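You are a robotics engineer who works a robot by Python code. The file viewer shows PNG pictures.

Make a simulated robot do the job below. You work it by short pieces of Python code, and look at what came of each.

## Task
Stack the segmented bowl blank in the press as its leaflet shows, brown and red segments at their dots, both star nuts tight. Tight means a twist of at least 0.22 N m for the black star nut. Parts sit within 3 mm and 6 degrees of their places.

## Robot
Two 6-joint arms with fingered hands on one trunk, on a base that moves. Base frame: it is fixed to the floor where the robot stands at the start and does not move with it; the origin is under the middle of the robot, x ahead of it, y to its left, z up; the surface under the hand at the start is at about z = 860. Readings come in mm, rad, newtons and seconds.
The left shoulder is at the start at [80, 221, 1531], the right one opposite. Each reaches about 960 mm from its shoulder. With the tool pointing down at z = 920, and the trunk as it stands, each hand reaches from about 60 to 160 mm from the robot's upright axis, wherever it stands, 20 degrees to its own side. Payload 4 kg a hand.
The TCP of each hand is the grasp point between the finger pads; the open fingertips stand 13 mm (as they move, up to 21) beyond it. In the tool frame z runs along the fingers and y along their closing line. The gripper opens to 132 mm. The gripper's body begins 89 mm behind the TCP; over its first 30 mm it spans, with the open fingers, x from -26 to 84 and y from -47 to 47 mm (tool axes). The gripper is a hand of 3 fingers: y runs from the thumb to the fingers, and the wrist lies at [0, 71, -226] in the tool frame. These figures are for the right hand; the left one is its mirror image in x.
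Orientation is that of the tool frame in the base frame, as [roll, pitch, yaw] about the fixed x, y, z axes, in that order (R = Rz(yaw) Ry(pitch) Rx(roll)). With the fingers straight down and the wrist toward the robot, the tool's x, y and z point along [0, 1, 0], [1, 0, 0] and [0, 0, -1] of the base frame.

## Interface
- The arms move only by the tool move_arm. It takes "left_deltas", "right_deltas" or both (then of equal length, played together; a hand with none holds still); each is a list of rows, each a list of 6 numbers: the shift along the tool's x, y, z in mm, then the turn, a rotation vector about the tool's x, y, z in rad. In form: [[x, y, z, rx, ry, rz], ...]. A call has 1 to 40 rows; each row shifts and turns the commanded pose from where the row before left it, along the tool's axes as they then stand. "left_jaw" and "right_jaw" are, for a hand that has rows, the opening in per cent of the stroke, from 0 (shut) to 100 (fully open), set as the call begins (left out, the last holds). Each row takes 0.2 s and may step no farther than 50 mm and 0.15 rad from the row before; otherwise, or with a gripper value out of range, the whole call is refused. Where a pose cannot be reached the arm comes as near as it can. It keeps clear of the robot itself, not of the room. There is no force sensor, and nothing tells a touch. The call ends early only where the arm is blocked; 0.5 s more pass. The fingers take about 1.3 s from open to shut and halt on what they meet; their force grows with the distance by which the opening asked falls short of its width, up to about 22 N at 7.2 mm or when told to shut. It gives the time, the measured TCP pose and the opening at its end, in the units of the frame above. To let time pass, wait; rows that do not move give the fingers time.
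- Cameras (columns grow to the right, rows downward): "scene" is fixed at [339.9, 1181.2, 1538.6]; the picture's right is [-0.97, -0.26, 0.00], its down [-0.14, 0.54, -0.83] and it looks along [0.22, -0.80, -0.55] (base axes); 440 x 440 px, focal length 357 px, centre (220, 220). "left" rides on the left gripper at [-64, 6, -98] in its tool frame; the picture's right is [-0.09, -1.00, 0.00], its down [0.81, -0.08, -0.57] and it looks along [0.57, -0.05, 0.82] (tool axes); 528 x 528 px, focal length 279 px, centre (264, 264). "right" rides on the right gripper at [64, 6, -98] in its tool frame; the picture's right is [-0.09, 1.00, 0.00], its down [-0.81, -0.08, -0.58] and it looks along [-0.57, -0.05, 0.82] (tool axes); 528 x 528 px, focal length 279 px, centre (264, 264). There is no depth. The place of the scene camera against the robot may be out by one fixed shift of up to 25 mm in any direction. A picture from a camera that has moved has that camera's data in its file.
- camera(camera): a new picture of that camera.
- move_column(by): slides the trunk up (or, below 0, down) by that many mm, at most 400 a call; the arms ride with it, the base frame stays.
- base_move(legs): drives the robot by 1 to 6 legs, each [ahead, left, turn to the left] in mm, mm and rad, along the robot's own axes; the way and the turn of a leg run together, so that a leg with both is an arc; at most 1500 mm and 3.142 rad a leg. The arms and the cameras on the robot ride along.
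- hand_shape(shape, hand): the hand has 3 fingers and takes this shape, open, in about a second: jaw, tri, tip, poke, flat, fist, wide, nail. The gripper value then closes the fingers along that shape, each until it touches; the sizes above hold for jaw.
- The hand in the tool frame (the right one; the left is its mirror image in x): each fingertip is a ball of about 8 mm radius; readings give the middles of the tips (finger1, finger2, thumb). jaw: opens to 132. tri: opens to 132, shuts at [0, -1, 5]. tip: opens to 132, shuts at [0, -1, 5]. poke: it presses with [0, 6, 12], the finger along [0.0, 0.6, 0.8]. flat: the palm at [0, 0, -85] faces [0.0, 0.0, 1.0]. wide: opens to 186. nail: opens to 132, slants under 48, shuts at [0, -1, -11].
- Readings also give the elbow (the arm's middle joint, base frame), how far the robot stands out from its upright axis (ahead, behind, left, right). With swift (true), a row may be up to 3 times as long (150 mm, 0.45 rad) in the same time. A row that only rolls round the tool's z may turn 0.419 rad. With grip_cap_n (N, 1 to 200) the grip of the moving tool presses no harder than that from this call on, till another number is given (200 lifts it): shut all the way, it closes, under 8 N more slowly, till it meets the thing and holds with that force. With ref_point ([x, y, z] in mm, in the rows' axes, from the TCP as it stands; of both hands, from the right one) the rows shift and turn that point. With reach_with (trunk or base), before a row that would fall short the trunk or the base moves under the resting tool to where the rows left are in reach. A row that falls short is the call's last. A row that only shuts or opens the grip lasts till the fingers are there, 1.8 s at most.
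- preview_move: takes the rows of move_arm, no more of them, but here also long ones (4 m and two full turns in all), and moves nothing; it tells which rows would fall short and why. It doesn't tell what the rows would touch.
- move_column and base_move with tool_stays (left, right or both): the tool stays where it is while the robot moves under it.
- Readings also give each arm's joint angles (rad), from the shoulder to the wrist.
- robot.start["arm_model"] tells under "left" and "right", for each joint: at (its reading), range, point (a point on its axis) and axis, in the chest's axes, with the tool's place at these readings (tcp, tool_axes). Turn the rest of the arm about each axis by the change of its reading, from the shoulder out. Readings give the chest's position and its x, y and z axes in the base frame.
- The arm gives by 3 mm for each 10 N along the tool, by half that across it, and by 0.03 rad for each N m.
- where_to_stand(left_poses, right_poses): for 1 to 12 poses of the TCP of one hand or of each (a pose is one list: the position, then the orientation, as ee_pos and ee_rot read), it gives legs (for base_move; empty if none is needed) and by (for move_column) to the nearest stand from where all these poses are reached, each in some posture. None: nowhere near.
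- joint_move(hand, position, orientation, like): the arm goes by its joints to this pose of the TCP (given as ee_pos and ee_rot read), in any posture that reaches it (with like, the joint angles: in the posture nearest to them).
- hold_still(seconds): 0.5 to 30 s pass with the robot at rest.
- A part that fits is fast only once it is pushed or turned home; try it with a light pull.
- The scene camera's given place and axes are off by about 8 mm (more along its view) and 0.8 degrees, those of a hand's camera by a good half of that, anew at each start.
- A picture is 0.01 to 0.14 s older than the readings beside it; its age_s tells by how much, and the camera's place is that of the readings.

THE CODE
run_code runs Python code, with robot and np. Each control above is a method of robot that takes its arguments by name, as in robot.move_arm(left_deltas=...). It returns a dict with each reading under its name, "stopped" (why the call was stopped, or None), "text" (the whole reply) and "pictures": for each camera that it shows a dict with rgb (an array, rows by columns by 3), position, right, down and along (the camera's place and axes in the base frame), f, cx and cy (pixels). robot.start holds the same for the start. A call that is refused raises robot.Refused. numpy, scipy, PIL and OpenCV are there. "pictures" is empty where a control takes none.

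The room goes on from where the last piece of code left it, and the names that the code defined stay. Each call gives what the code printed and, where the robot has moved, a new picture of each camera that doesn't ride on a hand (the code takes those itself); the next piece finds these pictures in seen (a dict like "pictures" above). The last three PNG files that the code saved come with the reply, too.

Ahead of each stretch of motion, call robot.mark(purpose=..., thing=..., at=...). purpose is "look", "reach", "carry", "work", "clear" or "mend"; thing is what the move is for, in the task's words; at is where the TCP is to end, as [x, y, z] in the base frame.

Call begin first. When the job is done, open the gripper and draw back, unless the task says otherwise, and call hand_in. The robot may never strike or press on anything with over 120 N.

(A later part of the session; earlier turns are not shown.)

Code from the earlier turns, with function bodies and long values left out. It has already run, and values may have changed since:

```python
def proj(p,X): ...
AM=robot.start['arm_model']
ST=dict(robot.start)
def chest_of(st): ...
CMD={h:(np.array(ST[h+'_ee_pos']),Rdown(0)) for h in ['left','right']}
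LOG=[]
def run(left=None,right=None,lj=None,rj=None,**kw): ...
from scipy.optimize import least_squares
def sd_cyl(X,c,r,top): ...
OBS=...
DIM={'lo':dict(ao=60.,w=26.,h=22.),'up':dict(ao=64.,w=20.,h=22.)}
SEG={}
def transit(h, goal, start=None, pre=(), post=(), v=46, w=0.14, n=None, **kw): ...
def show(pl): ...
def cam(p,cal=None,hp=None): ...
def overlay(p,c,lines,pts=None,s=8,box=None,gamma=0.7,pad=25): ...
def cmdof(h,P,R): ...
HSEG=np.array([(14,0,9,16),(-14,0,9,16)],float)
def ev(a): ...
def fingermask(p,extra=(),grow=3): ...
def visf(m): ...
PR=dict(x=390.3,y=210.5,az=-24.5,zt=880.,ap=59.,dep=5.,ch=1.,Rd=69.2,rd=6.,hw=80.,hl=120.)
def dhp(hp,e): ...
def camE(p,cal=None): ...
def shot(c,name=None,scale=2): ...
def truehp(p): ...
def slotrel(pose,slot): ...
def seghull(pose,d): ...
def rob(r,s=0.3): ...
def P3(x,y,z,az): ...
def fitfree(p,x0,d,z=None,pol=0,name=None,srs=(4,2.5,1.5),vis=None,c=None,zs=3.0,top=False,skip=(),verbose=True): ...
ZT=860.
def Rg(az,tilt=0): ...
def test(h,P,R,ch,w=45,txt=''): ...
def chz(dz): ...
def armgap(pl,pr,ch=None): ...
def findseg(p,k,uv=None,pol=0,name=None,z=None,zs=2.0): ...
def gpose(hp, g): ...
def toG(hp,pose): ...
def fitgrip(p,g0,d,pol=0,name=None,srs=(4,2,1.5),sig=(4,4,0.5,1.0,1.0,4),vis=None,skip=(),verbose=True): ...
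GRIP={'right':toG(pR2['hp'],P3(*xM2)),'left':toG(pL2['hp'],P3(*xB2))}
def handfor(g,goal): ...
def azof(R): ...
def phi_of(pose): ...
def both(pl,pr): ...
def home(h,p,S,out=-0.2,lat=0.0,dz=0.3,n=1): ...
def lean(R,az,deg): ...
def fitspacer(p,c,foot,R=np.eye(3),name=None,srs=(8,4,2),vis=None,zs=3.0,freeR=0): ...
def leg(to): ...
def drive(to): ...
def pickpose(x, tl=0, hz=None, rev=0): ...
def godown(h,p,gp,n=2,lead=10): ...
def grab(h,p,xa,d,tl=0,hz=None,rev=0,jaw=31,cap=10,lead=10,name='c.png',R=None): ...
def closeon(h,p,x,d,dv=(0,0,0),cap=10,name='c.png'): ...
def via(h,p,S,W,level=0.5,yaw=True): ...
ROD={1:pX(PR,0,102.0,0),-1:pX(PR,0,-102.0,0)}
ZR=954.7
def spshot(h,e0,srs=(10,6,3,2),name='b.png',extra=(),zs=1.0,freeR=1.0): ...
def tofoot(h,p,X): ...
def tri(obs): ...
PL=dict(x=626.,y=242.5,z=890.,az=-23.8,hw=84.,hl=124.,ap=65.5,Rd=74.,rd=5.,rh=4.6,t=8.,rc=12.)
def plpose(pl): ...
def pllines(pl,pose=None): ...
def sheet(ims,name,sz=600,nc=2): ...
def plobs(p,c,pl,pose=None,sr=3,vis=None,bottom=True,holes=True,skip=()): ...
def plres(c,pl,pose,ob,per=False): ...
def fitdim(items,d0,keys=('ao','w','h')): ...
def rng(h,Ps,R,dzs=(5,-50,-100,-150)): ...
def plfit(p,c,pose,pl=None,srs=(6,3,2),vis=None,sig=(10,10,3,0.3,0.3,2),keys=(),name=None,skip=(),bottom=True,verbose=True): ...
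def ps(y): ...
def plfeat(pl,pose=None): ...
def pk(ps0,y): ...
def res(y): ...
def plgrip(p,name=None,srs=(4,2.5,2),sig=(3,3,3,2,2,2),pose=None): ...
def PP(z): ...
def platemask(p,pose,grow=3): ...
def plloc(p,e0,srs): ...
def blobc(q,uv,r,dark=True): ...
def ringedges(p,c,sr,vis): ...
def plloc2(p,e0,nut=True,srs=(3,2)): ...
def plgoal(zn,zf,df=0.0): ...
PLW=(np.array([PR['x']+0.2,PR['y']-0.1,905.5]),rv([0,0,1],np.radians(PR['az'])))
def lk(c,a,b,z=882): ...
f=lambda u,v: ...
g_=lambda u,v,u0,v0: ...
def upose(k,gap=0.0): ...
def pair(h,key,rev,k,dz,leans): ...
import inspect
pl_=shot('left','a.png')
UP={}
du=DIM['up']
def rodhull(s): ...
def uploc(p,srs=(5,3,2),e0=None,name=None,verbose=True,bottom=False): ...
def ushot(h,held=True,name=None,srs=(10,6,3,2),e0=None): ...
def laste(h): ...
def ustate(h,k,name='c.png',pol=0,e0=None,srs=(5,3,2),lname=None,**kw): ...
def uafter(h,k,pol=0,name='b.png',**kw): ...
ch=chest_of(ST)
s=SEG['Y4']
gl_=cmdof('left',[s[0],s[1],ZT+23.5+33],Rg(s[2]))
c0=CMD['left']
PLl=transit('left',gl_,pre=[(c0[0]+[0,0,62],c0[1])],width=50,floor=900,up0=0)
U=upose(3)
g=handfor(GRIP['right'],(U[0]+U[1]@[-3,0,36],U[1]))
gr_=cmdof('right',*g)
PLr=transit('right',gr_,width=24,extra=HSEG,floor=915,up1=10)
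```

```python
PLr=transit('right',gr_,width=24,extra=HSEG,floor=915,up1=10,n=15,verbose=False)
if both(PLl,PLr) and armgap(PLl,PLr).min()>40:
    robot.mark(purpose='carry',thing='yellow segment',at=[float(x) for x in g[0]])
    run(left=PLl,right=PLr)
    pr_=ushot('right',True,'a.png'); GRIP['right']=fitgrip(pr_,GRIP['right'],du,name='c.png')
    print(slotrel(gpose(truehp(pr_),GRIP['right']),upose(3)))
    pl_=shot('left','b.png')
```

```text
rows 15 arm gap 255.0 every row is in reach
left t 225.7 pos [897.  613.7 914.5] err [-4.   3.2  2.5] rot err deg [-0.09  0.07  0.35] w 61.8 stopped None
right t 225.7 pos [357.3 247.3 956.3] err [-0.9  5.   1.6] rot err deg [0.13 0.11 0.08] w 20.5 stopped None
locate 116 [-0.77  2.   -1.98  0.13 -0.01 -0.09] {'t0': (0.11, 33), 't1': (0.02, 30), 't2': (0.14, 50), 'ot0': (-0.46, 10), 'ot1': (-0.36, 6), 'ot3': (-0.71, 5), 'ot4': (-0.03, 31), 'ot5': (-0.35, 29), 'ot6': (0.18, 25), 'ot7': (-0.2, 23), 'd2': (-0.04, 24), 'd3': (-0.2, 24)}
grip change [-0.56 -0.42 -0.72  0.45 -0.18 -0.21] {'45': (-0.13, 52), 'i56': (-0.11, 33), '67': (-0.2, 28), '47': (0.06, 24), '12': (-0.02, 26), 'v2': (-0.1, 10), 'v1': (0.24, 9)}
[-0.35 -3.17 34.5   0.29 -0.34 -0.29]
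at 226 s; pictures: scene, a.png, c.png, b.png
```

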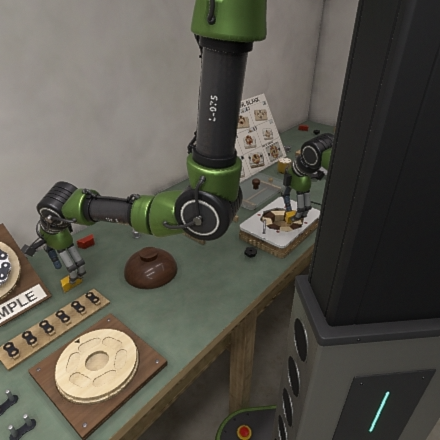

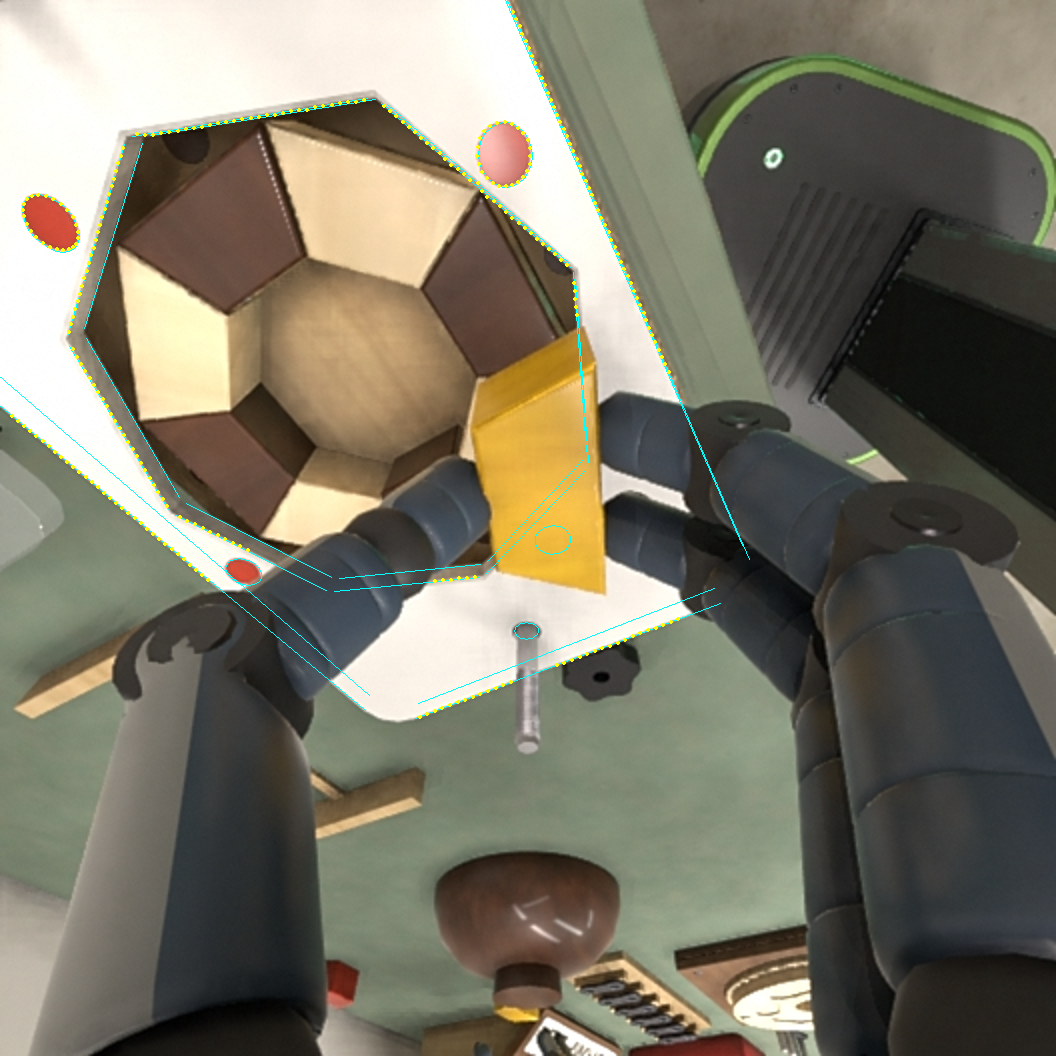

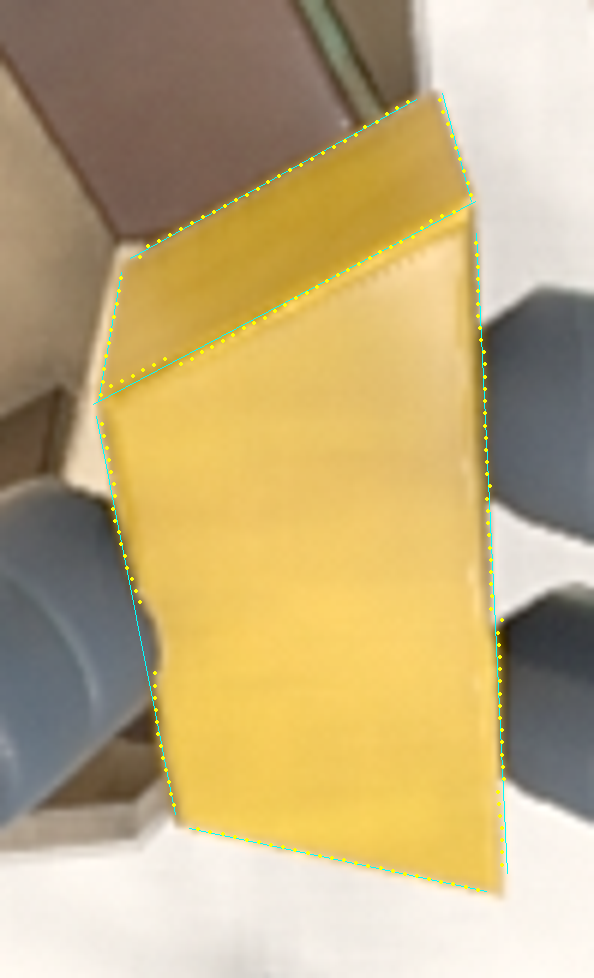

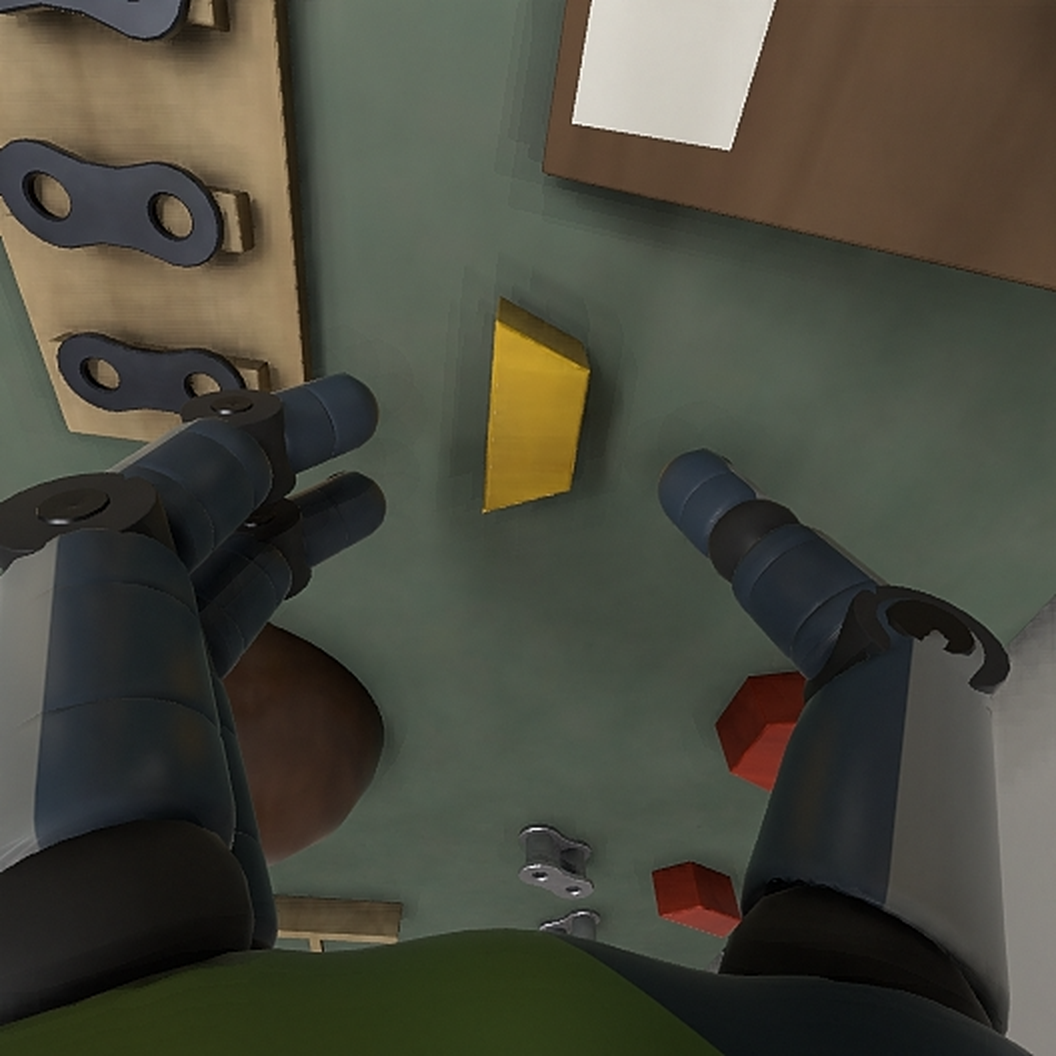

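```python
xY4=findseg(pl_,'Y4',uv=(268,208),name='b.png')
gp=pickpose(xY4,0,24.0)
Ll=godown('left',pl_,gp,n=3)
S=upose(3); Lr=via('right',pr_,S,[((-4,0,26),1),((-3.5,0,7),2),((-1.6,0,2.5),1)],level=0.4)
print(len(Ll),len(Lr)); show(Ll); show(Lr); print(pl_['hp'][0],gp[0]); both(Ll,Lr)
```

```text
seg [901.19 615.38 861.84 158.27] {'45': (0.0, 44), '56': (0.1, 19), '67': (-0.1, 28), 'i47': (-0.21, 24), '03': (-0.03, 20), 'v0': (-0.38, 5), 'v3': (-0.15, 6)}
4 4
[906. 611. 902.] az 158 tilt 0
[906. 611. 896.] az 158 tilt 0
[906. 611. 889.] az 158 tilt 0
[906. 611. 883.] az 158 tilt 0
[358. 237. 946.] az 131 tilt 1
[358. 238. 937.] az 131 tilt 1
[358. 238. 927.] az 131 tilt 1
[357. 239. 923.] az 131 tilt 1
[896.572 614.495 914.766] [901.19  615.383 885.842]
rows 4 arm gap 294.0 every row is in reach
at 226 s; pictures: scene, b.png
```

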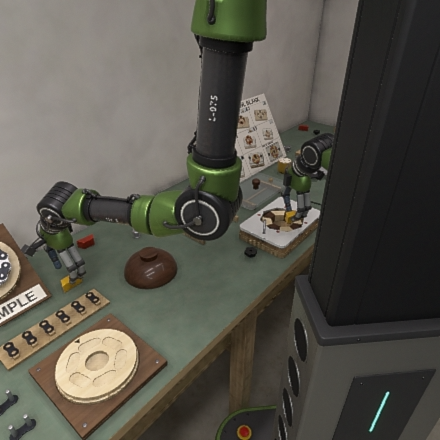

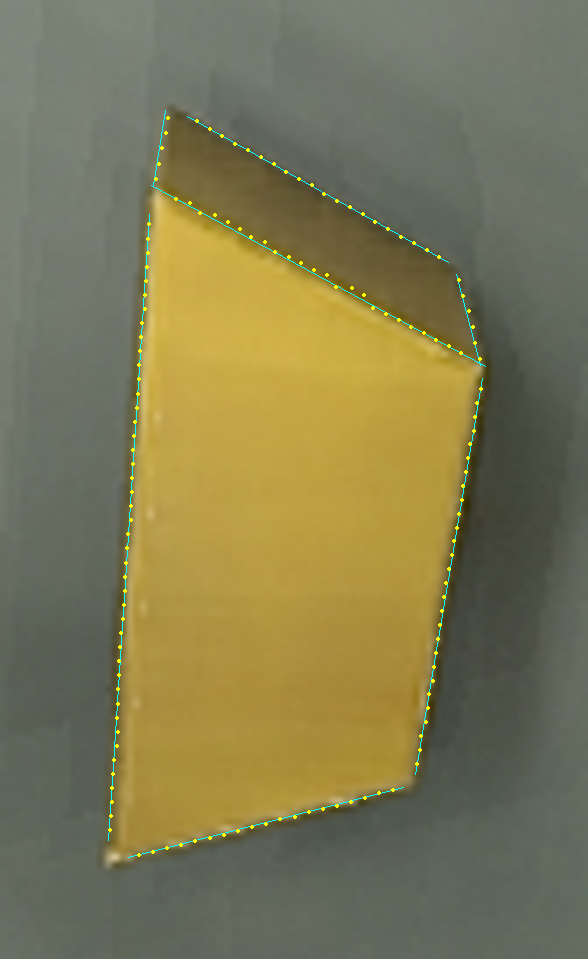

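```python
robot.mark(purpose='carry',thing='yellow segment',at=[float(x) for x in handfor(GRIP['right'],S)[0]])
run(left=Ll,right=Lr,lj=41/1.86)
pr_=ustate('right',3,name='c.png',lname='a.png')
pl_=shot('left'); x=fitfree(pl_,xY4[[0,1,3]],du,xY4[2],name='b.png',vis=visf(fingermask(pl_,grow=1)),srs=(5,3,1.5))
g0=toG(pl_['hp'],P3(*x)); print(g0[0].round(2),azof(pl_['hp'][1][None])-x[3],ST['left_fingertips'])
```

```text
left t 227.6 pos [902.8 614.1 884.6] err [-2.8  2.7  1.5] rot err deg [-0.11  0.04  0.09] w 41.1 stopped None
right t 227.6 pos [357.  242.4 925.9] err [0.3 3.2 3.2] rot err deg [0.23 0.2  0.25] w 20.5 stopped None
locate 118 [-0.52  1.48 -1.18  0.02 -0.05 -0.21] {'t0': (0.24, 19), 't1': (0.03, 36), 't2': (0.17, 49), 'ot0': (-0.49, 5), 'ot1': (-0.44, 11), 'ot2': (1.48, 11), 'ot4': (-0.05, 37), 'ot5': (-0.09, 37), 'ot6': (0.08, 16), 'ot7': (-0.2, 23), 'd1': (-0.22, 24), 'd2': (-0.1, 24)}
grip change [ 0.03  0.04  0.32 -0.54  0.63 -0.34] {'45': (0.02, 53), 'i56': (0.19, 31), '67': (-0.04, 28), '47': (-0.24, 24), '12': (-0.02, 26), 'v2': (0.86, 10), 'v1': (-0.25, 9)}
  in slot 3 out,lat,z,tilts,yaw [-3.17  1.28  1.31 -0.39  0.28 -0.23]
seg [901.04 616.28 860.8  158.2 ] {'45': (0.0, 48), '56': (0.03, 22), '67': (-0.11, 30), 'i47': (0.12, 29), '03': (-0.11, 24), 'v0': (-0.47, 8), 'v3': (-0.35, 9)}
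[ 0.12  1.12 23.66] [-0.18] [[-12.6, 27.3, 4.1], [11.2, 27.9, 5.0], [-0.3, -28.7, 3.7]]
at 228 s; pictures: scene, a.png, c.png, b.png
```

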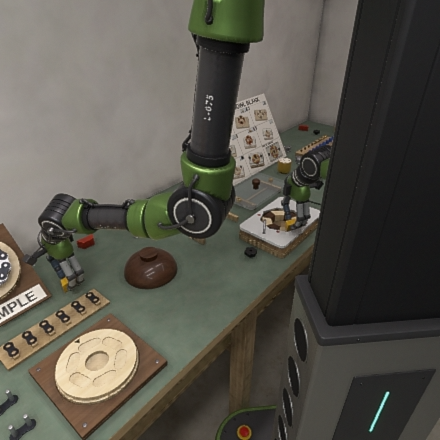

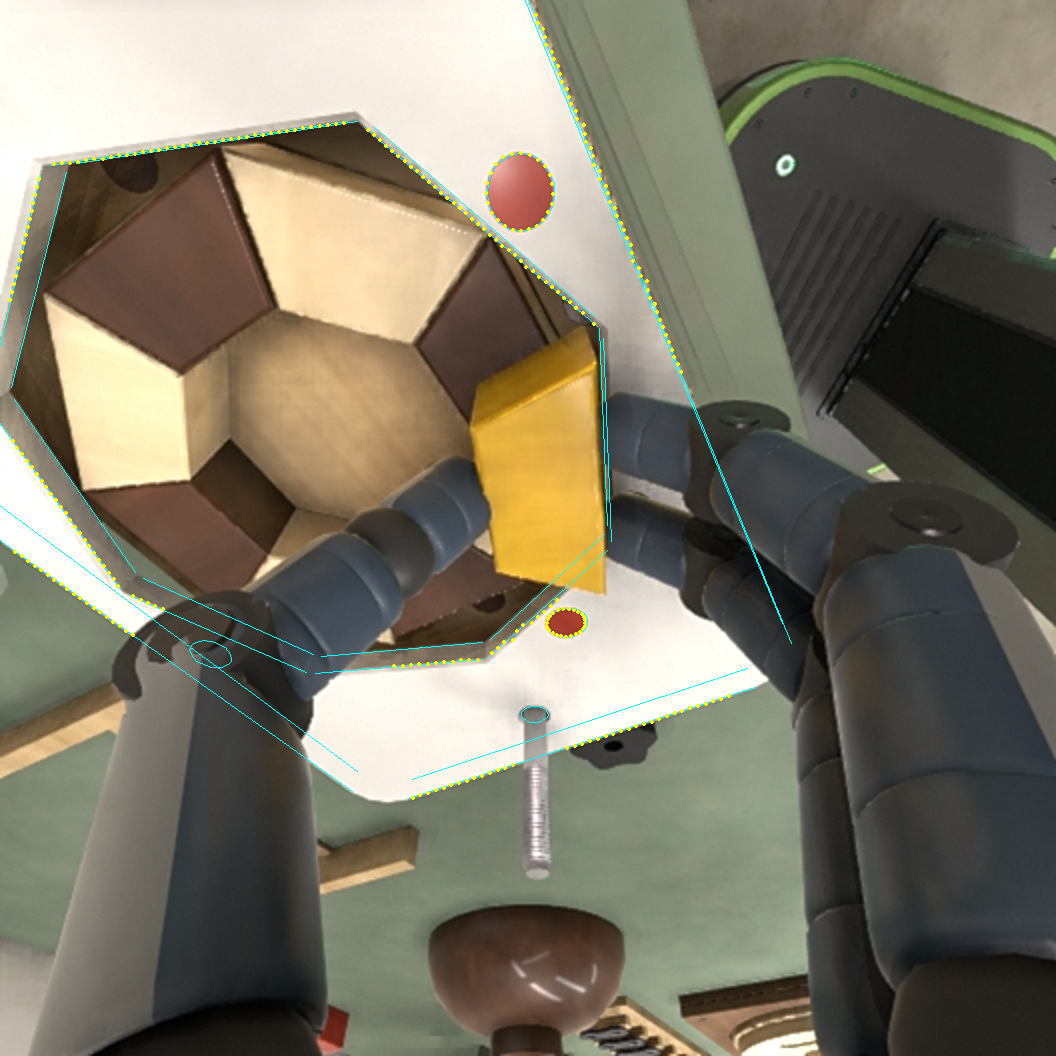

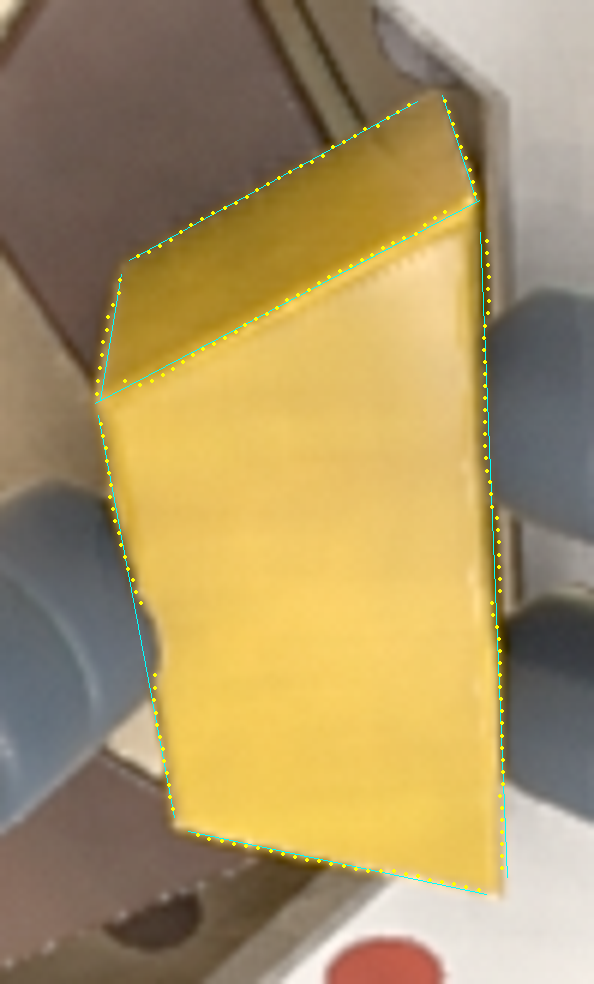

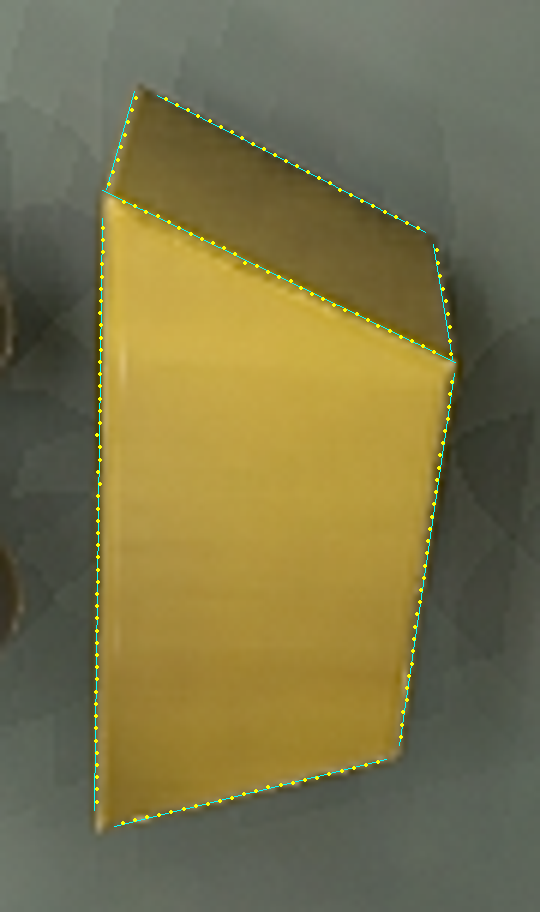

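```python
robot.mark(purpose='reach',thing='yellow segment',at=[float(v) for v in gp[0]])
run(left=[CMD['left']],right=home('right',pr_,S,out=-0.2,dz=0.4),lj=0,grip_cap_n=10)
pr_=ustate('right',3,name='c.png')
pl_=shot('left'); GRIP['left']=fitgrip(pl_,g0,du,sig=(4,4,0.5,0.5,0.5,4),name='b.png'); print(GRIP['left'][0].round(2),ST['left_fingertips'])
```

```text
left t 228.3 pos [902.7 614.2 884.6] err [-2.9  2.8  1.5] rot err deg [-0.11  0.04  0.09] w 27.2 stopped None
right t 228.3 pos [356.4 243.8 923.7] err [0.8 1.5 1.9] rot err deg [0.23 0.2  0.25] w 20.5 stopped None
locate 120 [-0.84  1.9  -0.19  0.14 -0.04 -0.11] {'t0': (0.23, 18), 't1': (0.02, 37), 't2': (0.1, 49), 'ot0': (-0.48, 6), 'ot1': (-0.36, 11), 'ot2': (-0.38, 11), 'ot4': (0.0, 36), 'ot5': (-0.22, 37), 'ot6': (0.24, 7), 'ot7': (-0.15, 20), 'd1': (-0.26, 24), 'd2': (-0.07, 24)}
grip change [-0.07 -0.14 -0.14 -0.13  0.19  0.22] {'45': (-0.06, 53), 'i56': (-0.01, 32), '67': (-0.14, 28), '47': (-0.1, 24), '12': (0.01, 26), 'v2': (0.77, 10), 'v1': (-0.87, 8)}
  in slot 3 out,lat,z,tilts,yaw [-1.12  0.32  0.41 -0.46  0.45  0.04]
grip change [-2.07  0.03 -0.11 -0.01  0.2   0.39] {'45': (0.03, 48), '56': (0.01, 22), '67': (-0.1, 30), 'i47': (-0.01, 29), '03': (0.01, 24), 'v0': (-0.21, 8), 'v3': (-0.46, 9)}
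[ 0.14 -1.01 23.77] [[-12.2, 20.7, 5.4], [12.6, 20.7, 4.7], [-0.6, -22.9, 4.0]]
at 228 s; pictures: scene, c.png, b.png
```

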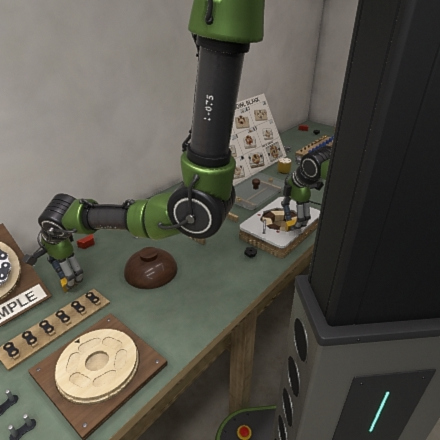

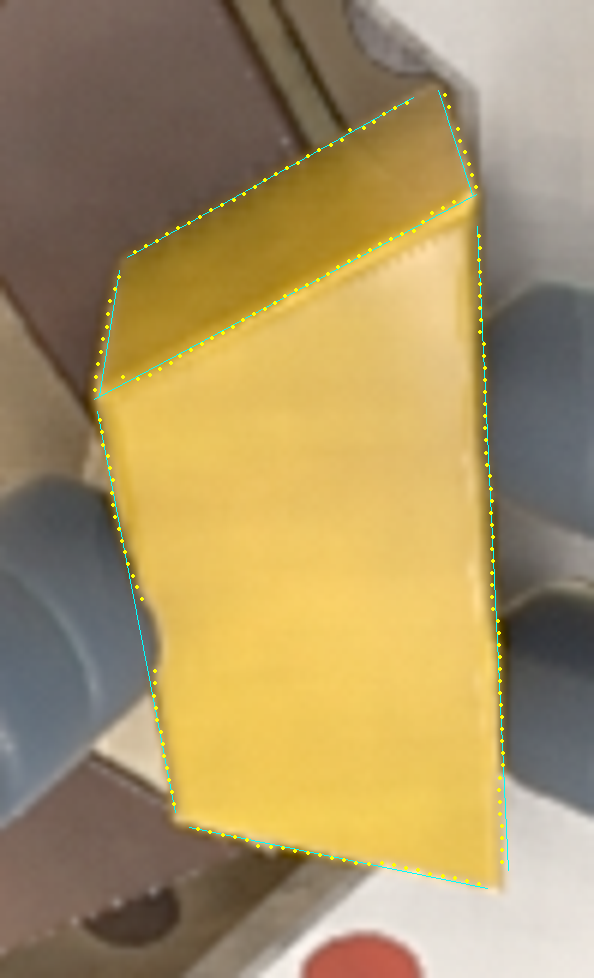

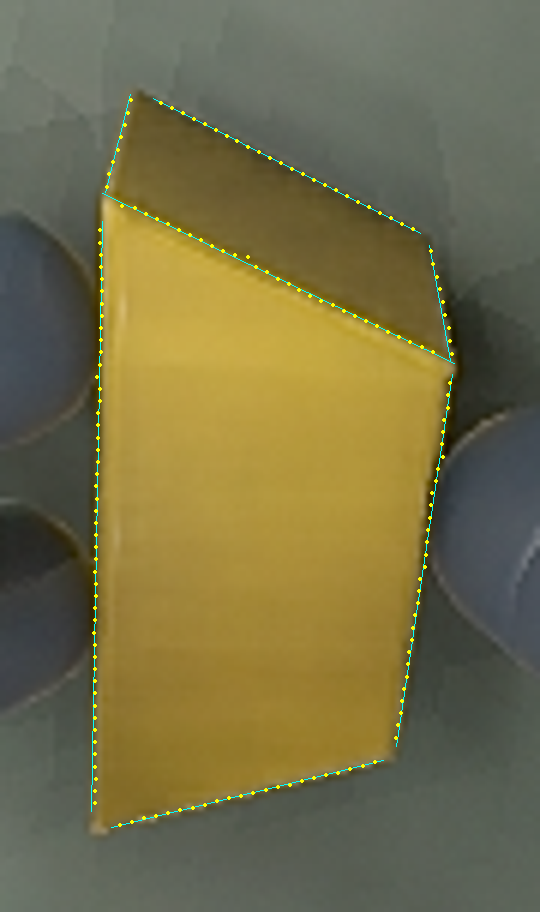

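```python
r=robot.camera(camera='left'); print({k:r[k] for k in r if 'width' in k or 'tips' in k})
robot.mark(purpose='carry',thing='yellow segment',at=[float(x) for x in handfor(GRIP['right'],S)[0]])
run(right=home('right',pr_,S,out=0.1,dz=0.1))
pr_=ustate('right',3,name='c.png')
r0=slotrel(gpose(truehp(pr_),GRIP['right']),S)
if r0[0]>-0.8 and r0[2]<1:
    robot.mark(purpose='clear',thing='yellow segment',at=[float(x) for x in handfor(GRIP['right'],S)[0]])
    run(right=[CMD['right']],rj=36/1.32)
    pr_=uafter('right',3)
print(ST['left_gripper_width'])
```

```text
{}
right t 229.1 pos [356.1 245.8 923.5] err [1.1 2.4 2. ] rot err deg [0.23 0.2  0.25] w 20.5 stopped None
locate 122 [-1.14  1.53 -1.11 -0.    0.03 -0.08] {'t0': (0.27, 18), 't1': (0.02, 37), 't2': (0.16, 49), 'ot0': (-0.46, 6), 'ot1': (-0.37, 10), 'ot2': (-0.41, 11), 'ot4': (-0.05, 37), 'ot5': (-0.07, 38), 'ot7': (-0.08, 19), 'd1': (-0.27, 24), 'd2': (-0.04, 24)}
grip change [-0.11  0.04 -0.07  0.83  0.54  0.16] {'45': (-0.07, 52), 'i56': (-0.12, 32), '67': (-0.09, 28), '47': (-0.1, 24), '12': (-0.01, 26), 'v2': (0.62, 10), 'v1': (-0.57, 8)}
  in slot 3 out,lat,z,tilts,yaw [-0.07 -0.01  0.04  0.5   0.96  0.28]
right t 230.4 pos [355.9 246.2 923.3] err [0.9 2.8 1.8] rot err deg [0.31 0.27 0.25] w 36.1 stopped None
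locate 123 [-1.04  1.34 -1.19  0.02 -0.01 -0.03] {'t0': (0.24, 16), 't1': (0.02, 39), 't2': (0.1, 49), 'ot0': (-0.42, 5), 'ot1': (-0.43, 15), 'ot2': (0.6, 12), 'ot4': (-0.04, 37), 'ot5': (-0.13, 38), 'ot7': (-0.04, 18), 'd1': (-0.28, 24), 'd2': (-0.09, 24)}
seg [355.51 244.31 899.35 132.74] {'45': (-0.12, 52), 'i56': (-0.63, 24), '67': (-0.43, 33), '47': (-0.03, 24), '12': (0.02, 26), 'v2': (0.54, 10), 'v1': (-0.22, 9)}
  placed 3 [-0.03 -0.08 -0.25  0.    0.   -0.  ]
21.4
at 230 s; pictures: scene, c.png, b.png
```

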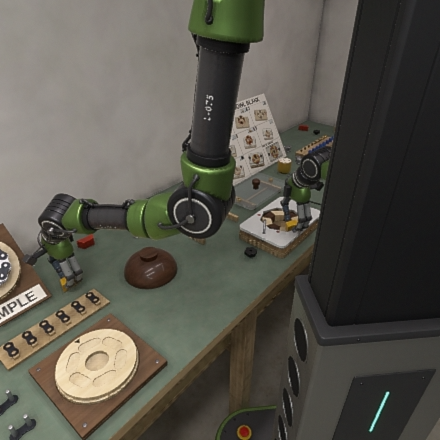

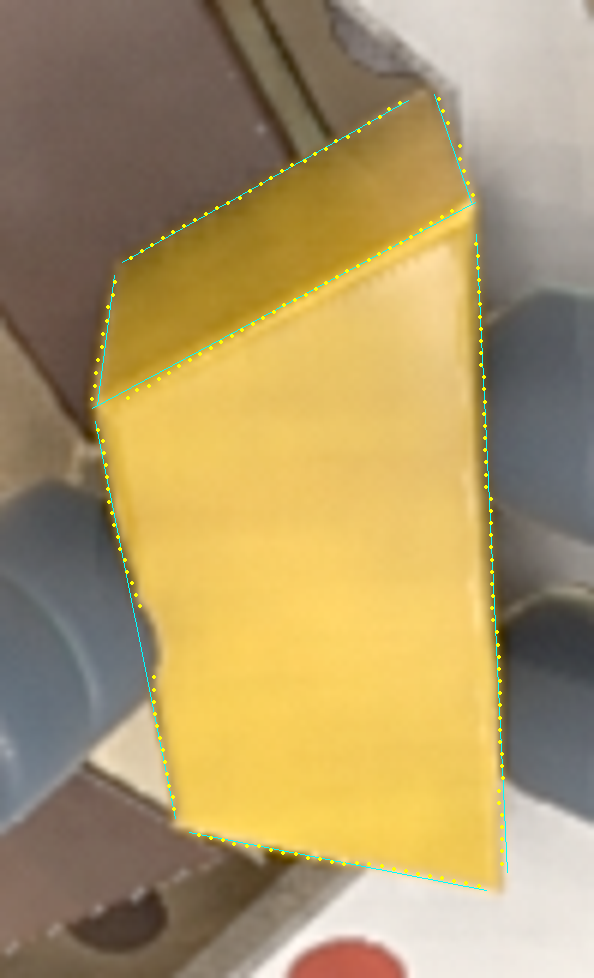

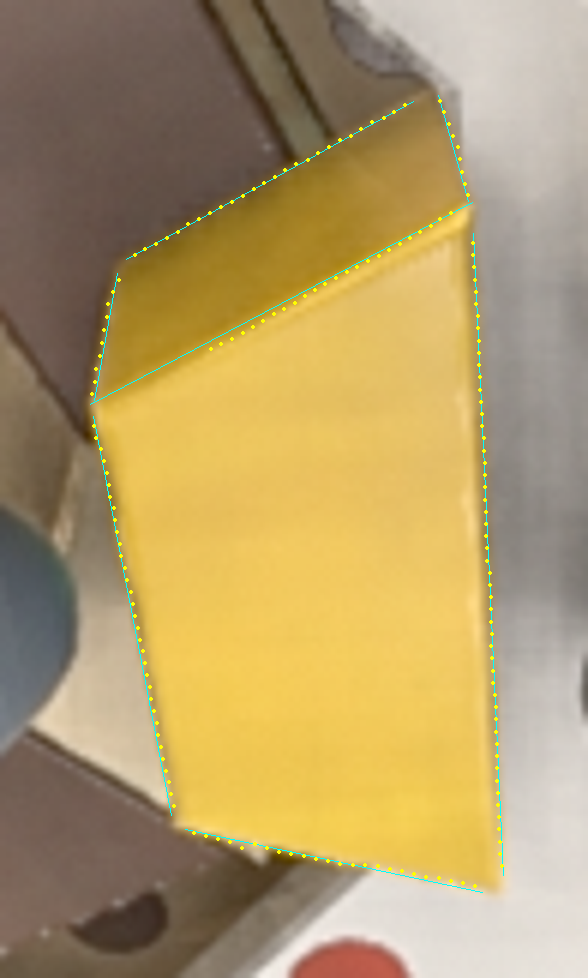

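```python
OBS['ring']=lambda X:sd_cyl(X,(PR['x'],PR['y']),69,924.5)
c0=CMD['right']; PLr=transit('right',(np.array([110.,150,1000]),Rg(70)),pre=[(c0[0]+[0,0,28],c0[1])],width=38,floor=915)
U=upose(1); g=handfor(GRIP['left'],(U[0]+U[1]@[-3,0,36],U[1])); gl_=cmdof('left',*g); c0=CMD['left']
PLl=transit('left',gl_,pre=[(c0[0]+[0,0,16],c0[1])],width=24,extra=HSEG,floor=868,up1=8,gap=10)
show(PLl); show(PLr); both(PLl,PLr); print(armgap(PLl,PLr))
for k,rev,dz in ((4,180,0),(7,180,-90),(0,0,-90)):
    U=upose(k); print(k,armgap([(U[0]+[0,0,23],Rg(phi_of(U)+rev))],[(PLr[-1][0]+[0,0,dz],PLr[-1][1])],chz(dz)))
```

```text
right clear {'ring': 13, 'floor': 21} margin 0.05 self 38.0 tilt 1.0 zmax 1000.0 len 267.0 267.0
left clear {'rod1': 19, 'bowl': 10, 'sample': 27, 'ring': 5, 'plate': 24, 'floor': 6} margin 0.31 self 21.0 tilt 3.0 zmax 981.0 len 633.0 605.0
[903. 607. 902.] az 157 tilt 0
[882. 574. 926.] az 151 tilt 1
[859. 542. 948.] az 144 tilt 1
[834. 511. 968.] az 138 tilt 2
[803. 480. 978.] az 131 tilt 2
[768. 452. 981.] az 124 tilt 3
[732. 425. 981.] az 116 tilt 3
[696. 399. 979.] az 109 tilt 3
[659. 374. 977.] az 101 tilt 2
[623. 350. 976.] az 93 tilt 2
[588. 328. 974.] az 85 tilt 2
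[553. 306. 973.] az 77 tilt 1
[519. 286. 971.] az 70 tilt 1
[487. 266. 969.] az 62 tilt 0
[458. 250. 966.] az 54 tilt 0
[438. 239. 960.] az 46 tilt 0
[435. 237. 955.] az 42 tilt 0
[355. 243. 943.] az 131 tilt 1
[330. 233. 954.] az 125 tilt 1
[300. 220. 960.] az 118 tilt 1
[270. 208. 966.] az 110 tilt 1
[241. 197. 972.] az 103 tilt 1
[211. 186. 978.] az 96 tilt 1
[182. 175. 984.] az 88 tilt 1
[153. 165. 991.] az 81 tilt 0
[124. 155. 997.] az 74 tilt 0
[ 110.  150. 1000.] az 70 tilt 0
rows 17 arm gap 233.0 every row is in reach
[290. 288. 290. 293. 295. 296. 299. 299. 302. 308. 315. 319. 308. 276. 250. 234. 233.]
4 [131.]
7 [127.]
0 [221.]
at 230 s; pictures: scene
```

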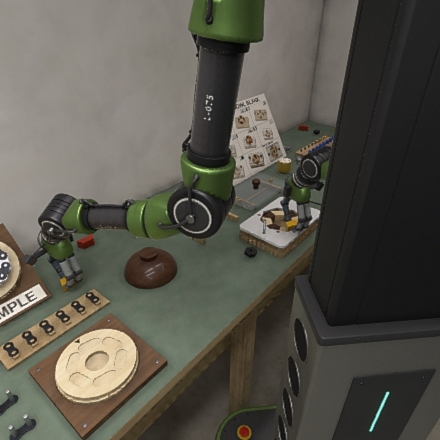

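```python
robot.mark(purpose='carry',thing='yellow segment',at=[float(x) for x in g[0]])
run(left=PLl,right=PLr)
pl_=ushot('left',True,'a.png',e0=np.array([-2,1,-1,0,0,0.])); GRIP['left']=fitgrip(pl_,GRIP['left'],du,name='c.png')
print(slotrel(gpose(truehp(pl_),GRIP['left']),upose(1)))
```

```text
left t 235.2 pos [432.5 238.7 961.2] err [-2.   2.   6.3] rot err deg [-0.41  0.34  0.07] w 21.3 stopped None
right t 235.2 pos [ 113.   150.6 1001.1] err [3.  0.6 1.1] rot err deg [-0.02  0.01  0.26] w 36.4 stopped None
locate 124 [-2.61  1.76 -0.65 -0.03 -0.11  0.11] {'t0': (0.21, 80), 't1': (-0.17, 18), 't2': (0.03, 46), 'ot0': (-0.2, 27), 'ot1': (-0.39, 3), 'ot4': (-0.05, 8), 'ot5': (0.01, 21), 'ot6': (-0.04, 22), 'ot7': (-0.37, 26), 'd0': (0.08, 24), 'd3': (-0.03, 24)}
grip change [-0.81  0.1   0.08 -0.46  0.23 -0.07] {'45': (0.02, 48), '56': (-0.0, 22), '67': (-0.03, 23), 'i47': (-0.05, 28), '03': (0.0, 24), 'v0': (0.3, 8), 'v3': (-0.78, 10)}
[-2.54  1.14 36.98 -0.65  0.69  0.13]
at 235 s; pictures: scene, a.png, c.png
```

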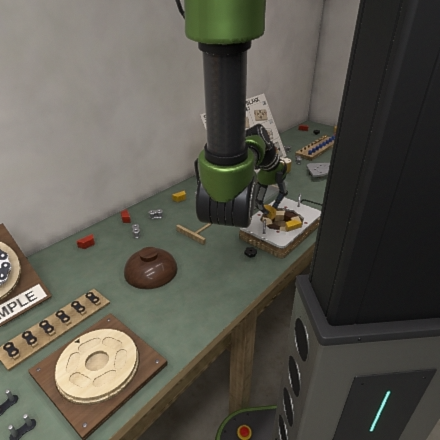

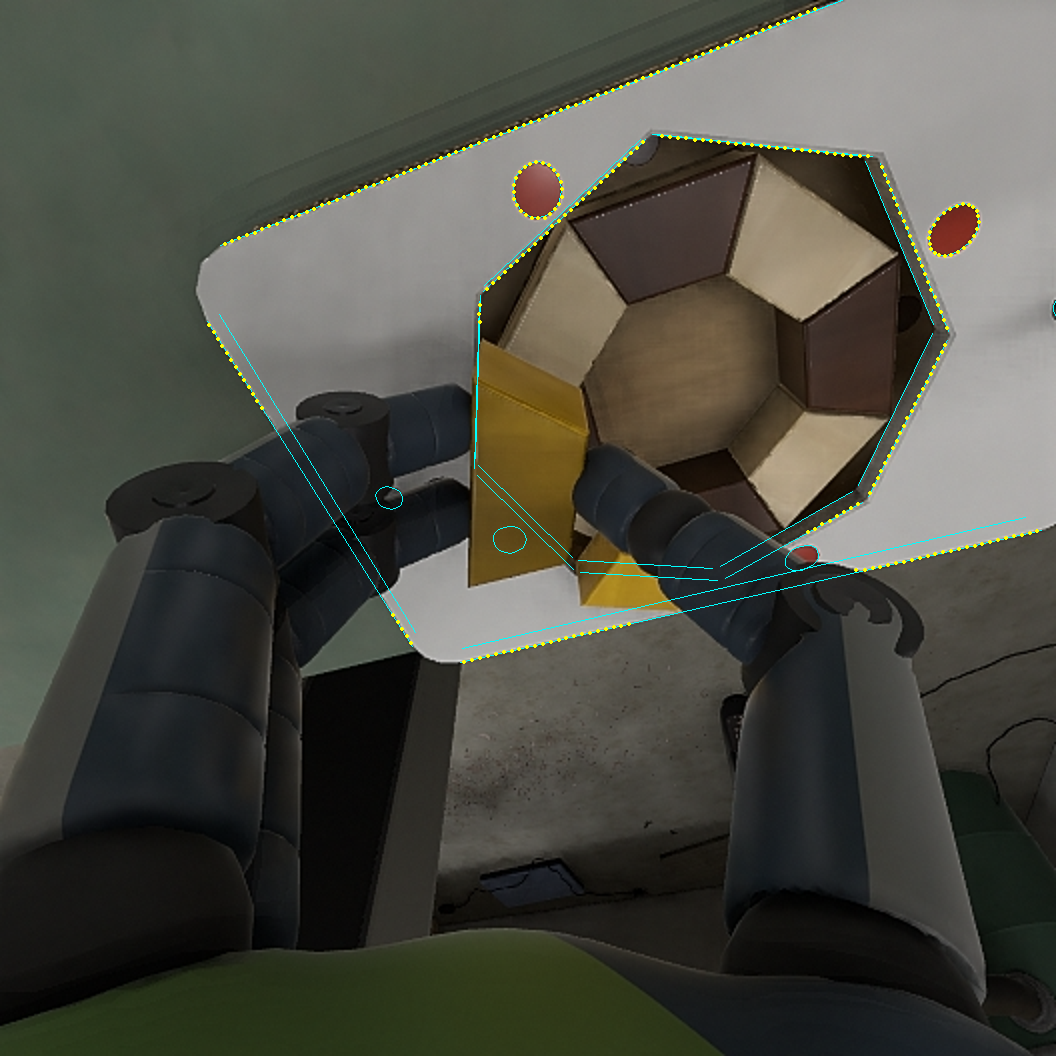

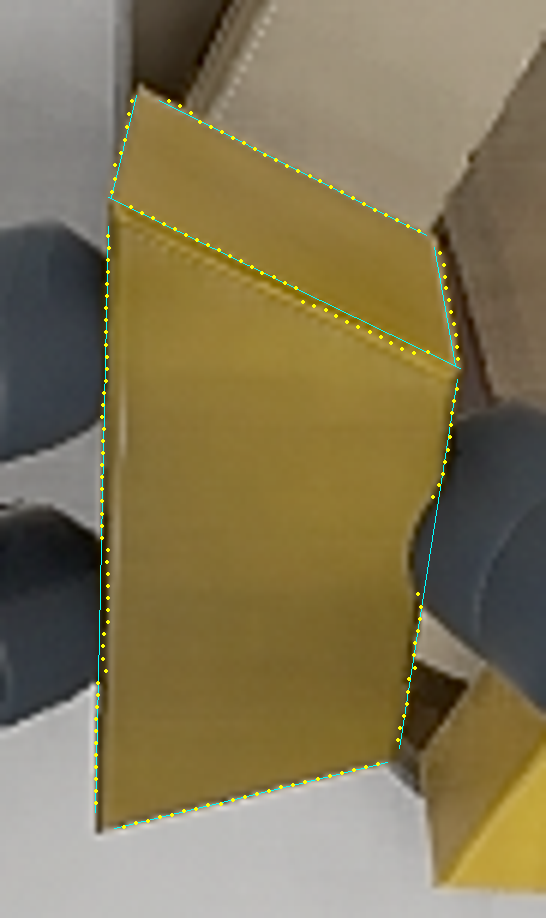

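```python
S=upose(1); Ll=via('left',pl_,S,[((-4,0,28),1),((-3.5,0,7),2),((-1.0,0,2.6),1)],level=0.5)
run(left=Ll); pl_=ustate('left',1,name='c.png',lname='a.png')
```

```text
left t 236.4 pos [432.9 238.  925.4] err [-3.5  1.3  4.9] rot err deg [-0.2   0.05  0.14] w 21.6 stopped None
locate 125 [-1.93  1.42 -0.51 -0.02 -0.09  0.21] {'t0': (0.29, 91), 't1': (-0.17, 18), 't2': (0.04, 36), 'ot0': (-0.24, 33), 'ot2': (-0.1, 9), 'ot4': (-0.15, 4), 'ot5': (-0.01, 25), 'ot6': (-0.02, 26), 'ot7': (-0.36, 34), 'd0': (0.01, 24), 'd1': (-0.09, 24)}
grip change [ 0.04 -0.17  0.13  0.27 -0.   -0.02] {'45': (-0.06, 48), '56': (0.08, 22), '67': (-0.13, 23), 'i47': (-0.01, 29), '03': (0.01, 24), 'v0': (0.18, 8), 'v3': (-0.16, 9)}
  in slot 1 out,lat,z,tilts,yaw [-2.52  0.01  1.83 -0.12 -0.03  0.15]
at 236 s; pictures: scene, a.png, c.png
```

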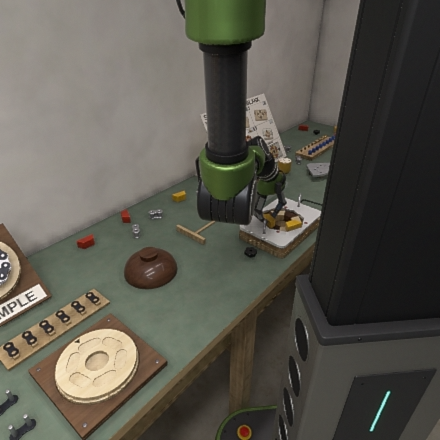

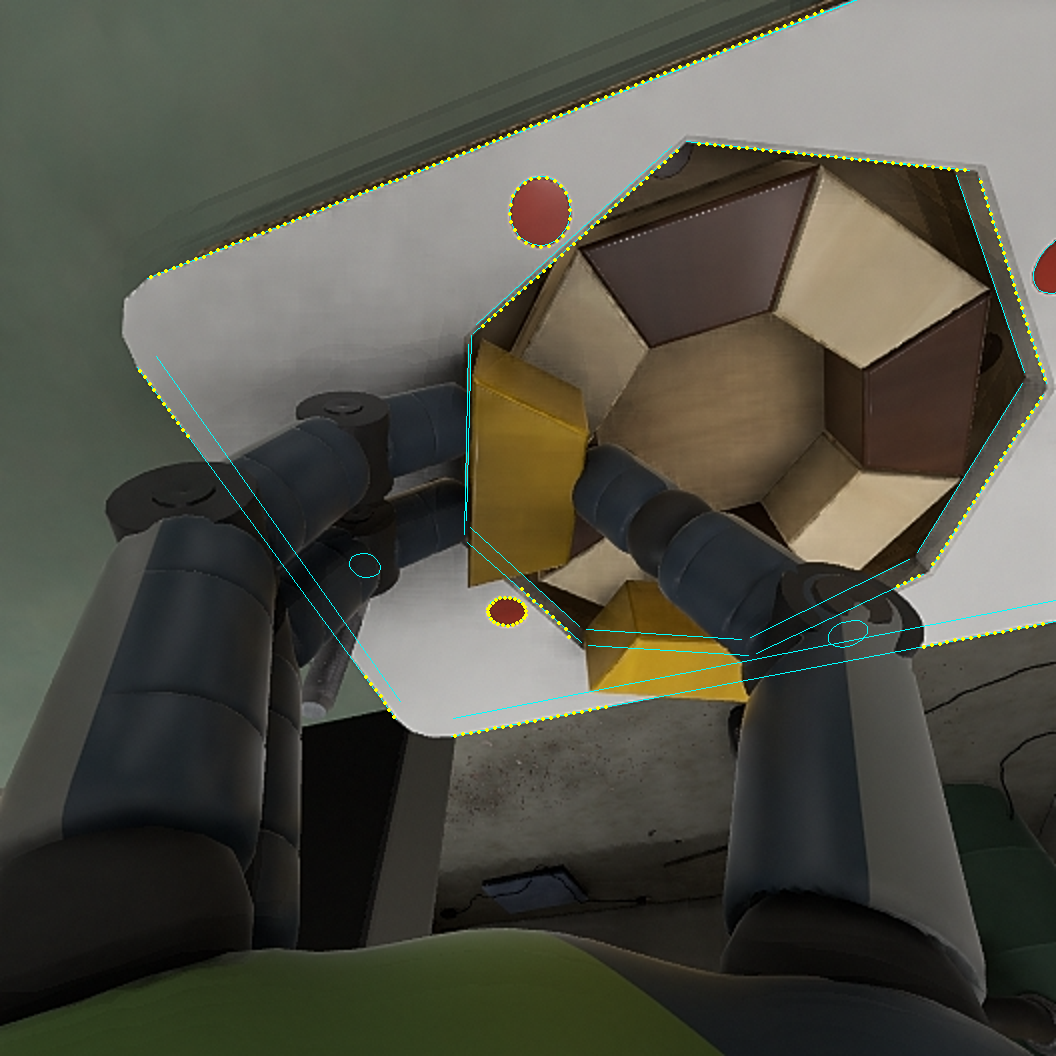

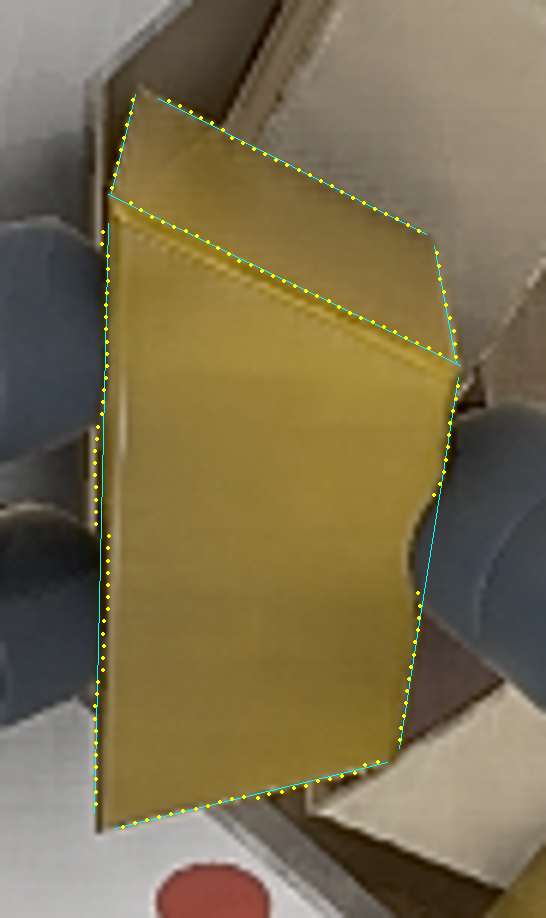

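```python
def finish(h,k,p,out=0.2,dz=0.2,lat=0.0,thing='segment',jaw=36,pol=0):
    S=upose(k); run(**{h:home(h,p,S,out=out,dz=dz,lat=lat)})
    p=ustate(h,k,name='c.png',pol=pol); r0=slotrel(gpose(truehp(p),GRIP[h]),S)
    if r0[0]>-0.75 and r0[2]<1.3 and abs(r0[1])<0.9 and abs(r0[3:]).max()<2.5:
        robot.mark(purpose='clear',thing=thing,at=[float(x) for x in handfor(GRIP[h],S)[0]])
        run(**{h:[CMD[h]],h[0]+'j':jaw/(1.86 if ST[h+'_shape']=='wide' else 1.32)})
        return uafter(h,k,pol=pol),True
    print('NOT released'); return p,False
pl_,ok=finish('left',1,pl_,thing='yellow segment')
```

```text
left t 236.9 pos [434.6 240.1 925.4] err [-3.8  1.6  6.5] rot err deg [-0.24  0.01  0.14] w 21.5 stopped None
locate 126 [-2.07  2.13 -1.08  0.09 -0.27  0.07] {'t0': (0.25, 92), 't1': (-0.2, 18), 't2': (0.04, 37), 'ot0': (-0.21, 34), 'ot2': (-0.07, 10), 'ot4': (-0.14, 6), 'ot5': (0.04, 22), 'ot6': (-0.04, 19), 'ot7': (-0.4, 34), 'd0': (0.0, 24), 'd1': (-0.05, 24)}
grip change [-0.13 -0.04  0.05 -0.05  0.31  0.06] {'45': (-0.03, 48), '56': (0.07, 22), '67': (-0.1, 24), 'i47': (0.09, 29), '03': (0.02, 24), 'v0': (0.3, 8), 'v3': (-0.16, 9)}
  in slot 1 out,lat,z,tilts,yaw [ 0.26  0.36  0.27 -0.25  0.27  0.14]
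left t 238.2 pos [434.9 240.6 925.1] err [-3.5  2.1  6.2] rot err deg [-0.24  0.01  0.14] w 36.6 stopped None
locate 127 [-2.01  2.2  -1.19  0.09 -0.2   0.09] {'t0': (0.29, 92), 't1': (-0.26, 15), 't2': (0.04, 33), 'ot0': (-0.23, 35), 'ot2': (-0.11, 9), 'ot4': (-0.15, 4), 'ot5': (0.02, 21), 'ot6': (-0.05, 17), 'ot7': (-0.39, 35), 'd0': (0.01, 24), 'd1': (-0.07, 24)}
seg [431.89 241.57 899.53  42.76] {'45': (-0.14, 48), '56': (0.06, 22), '67': (-0.12, 30), 'i47': (0.06, 29), '03': (-0.06, 24), 'v0': (0.37, 8), 'v3': (0.2, 9)}
  placed 1 [ 0.17  0.27 -0.07  0.    0.    0.02]
at 238 s; pictures: scene, c.png, b.png
```

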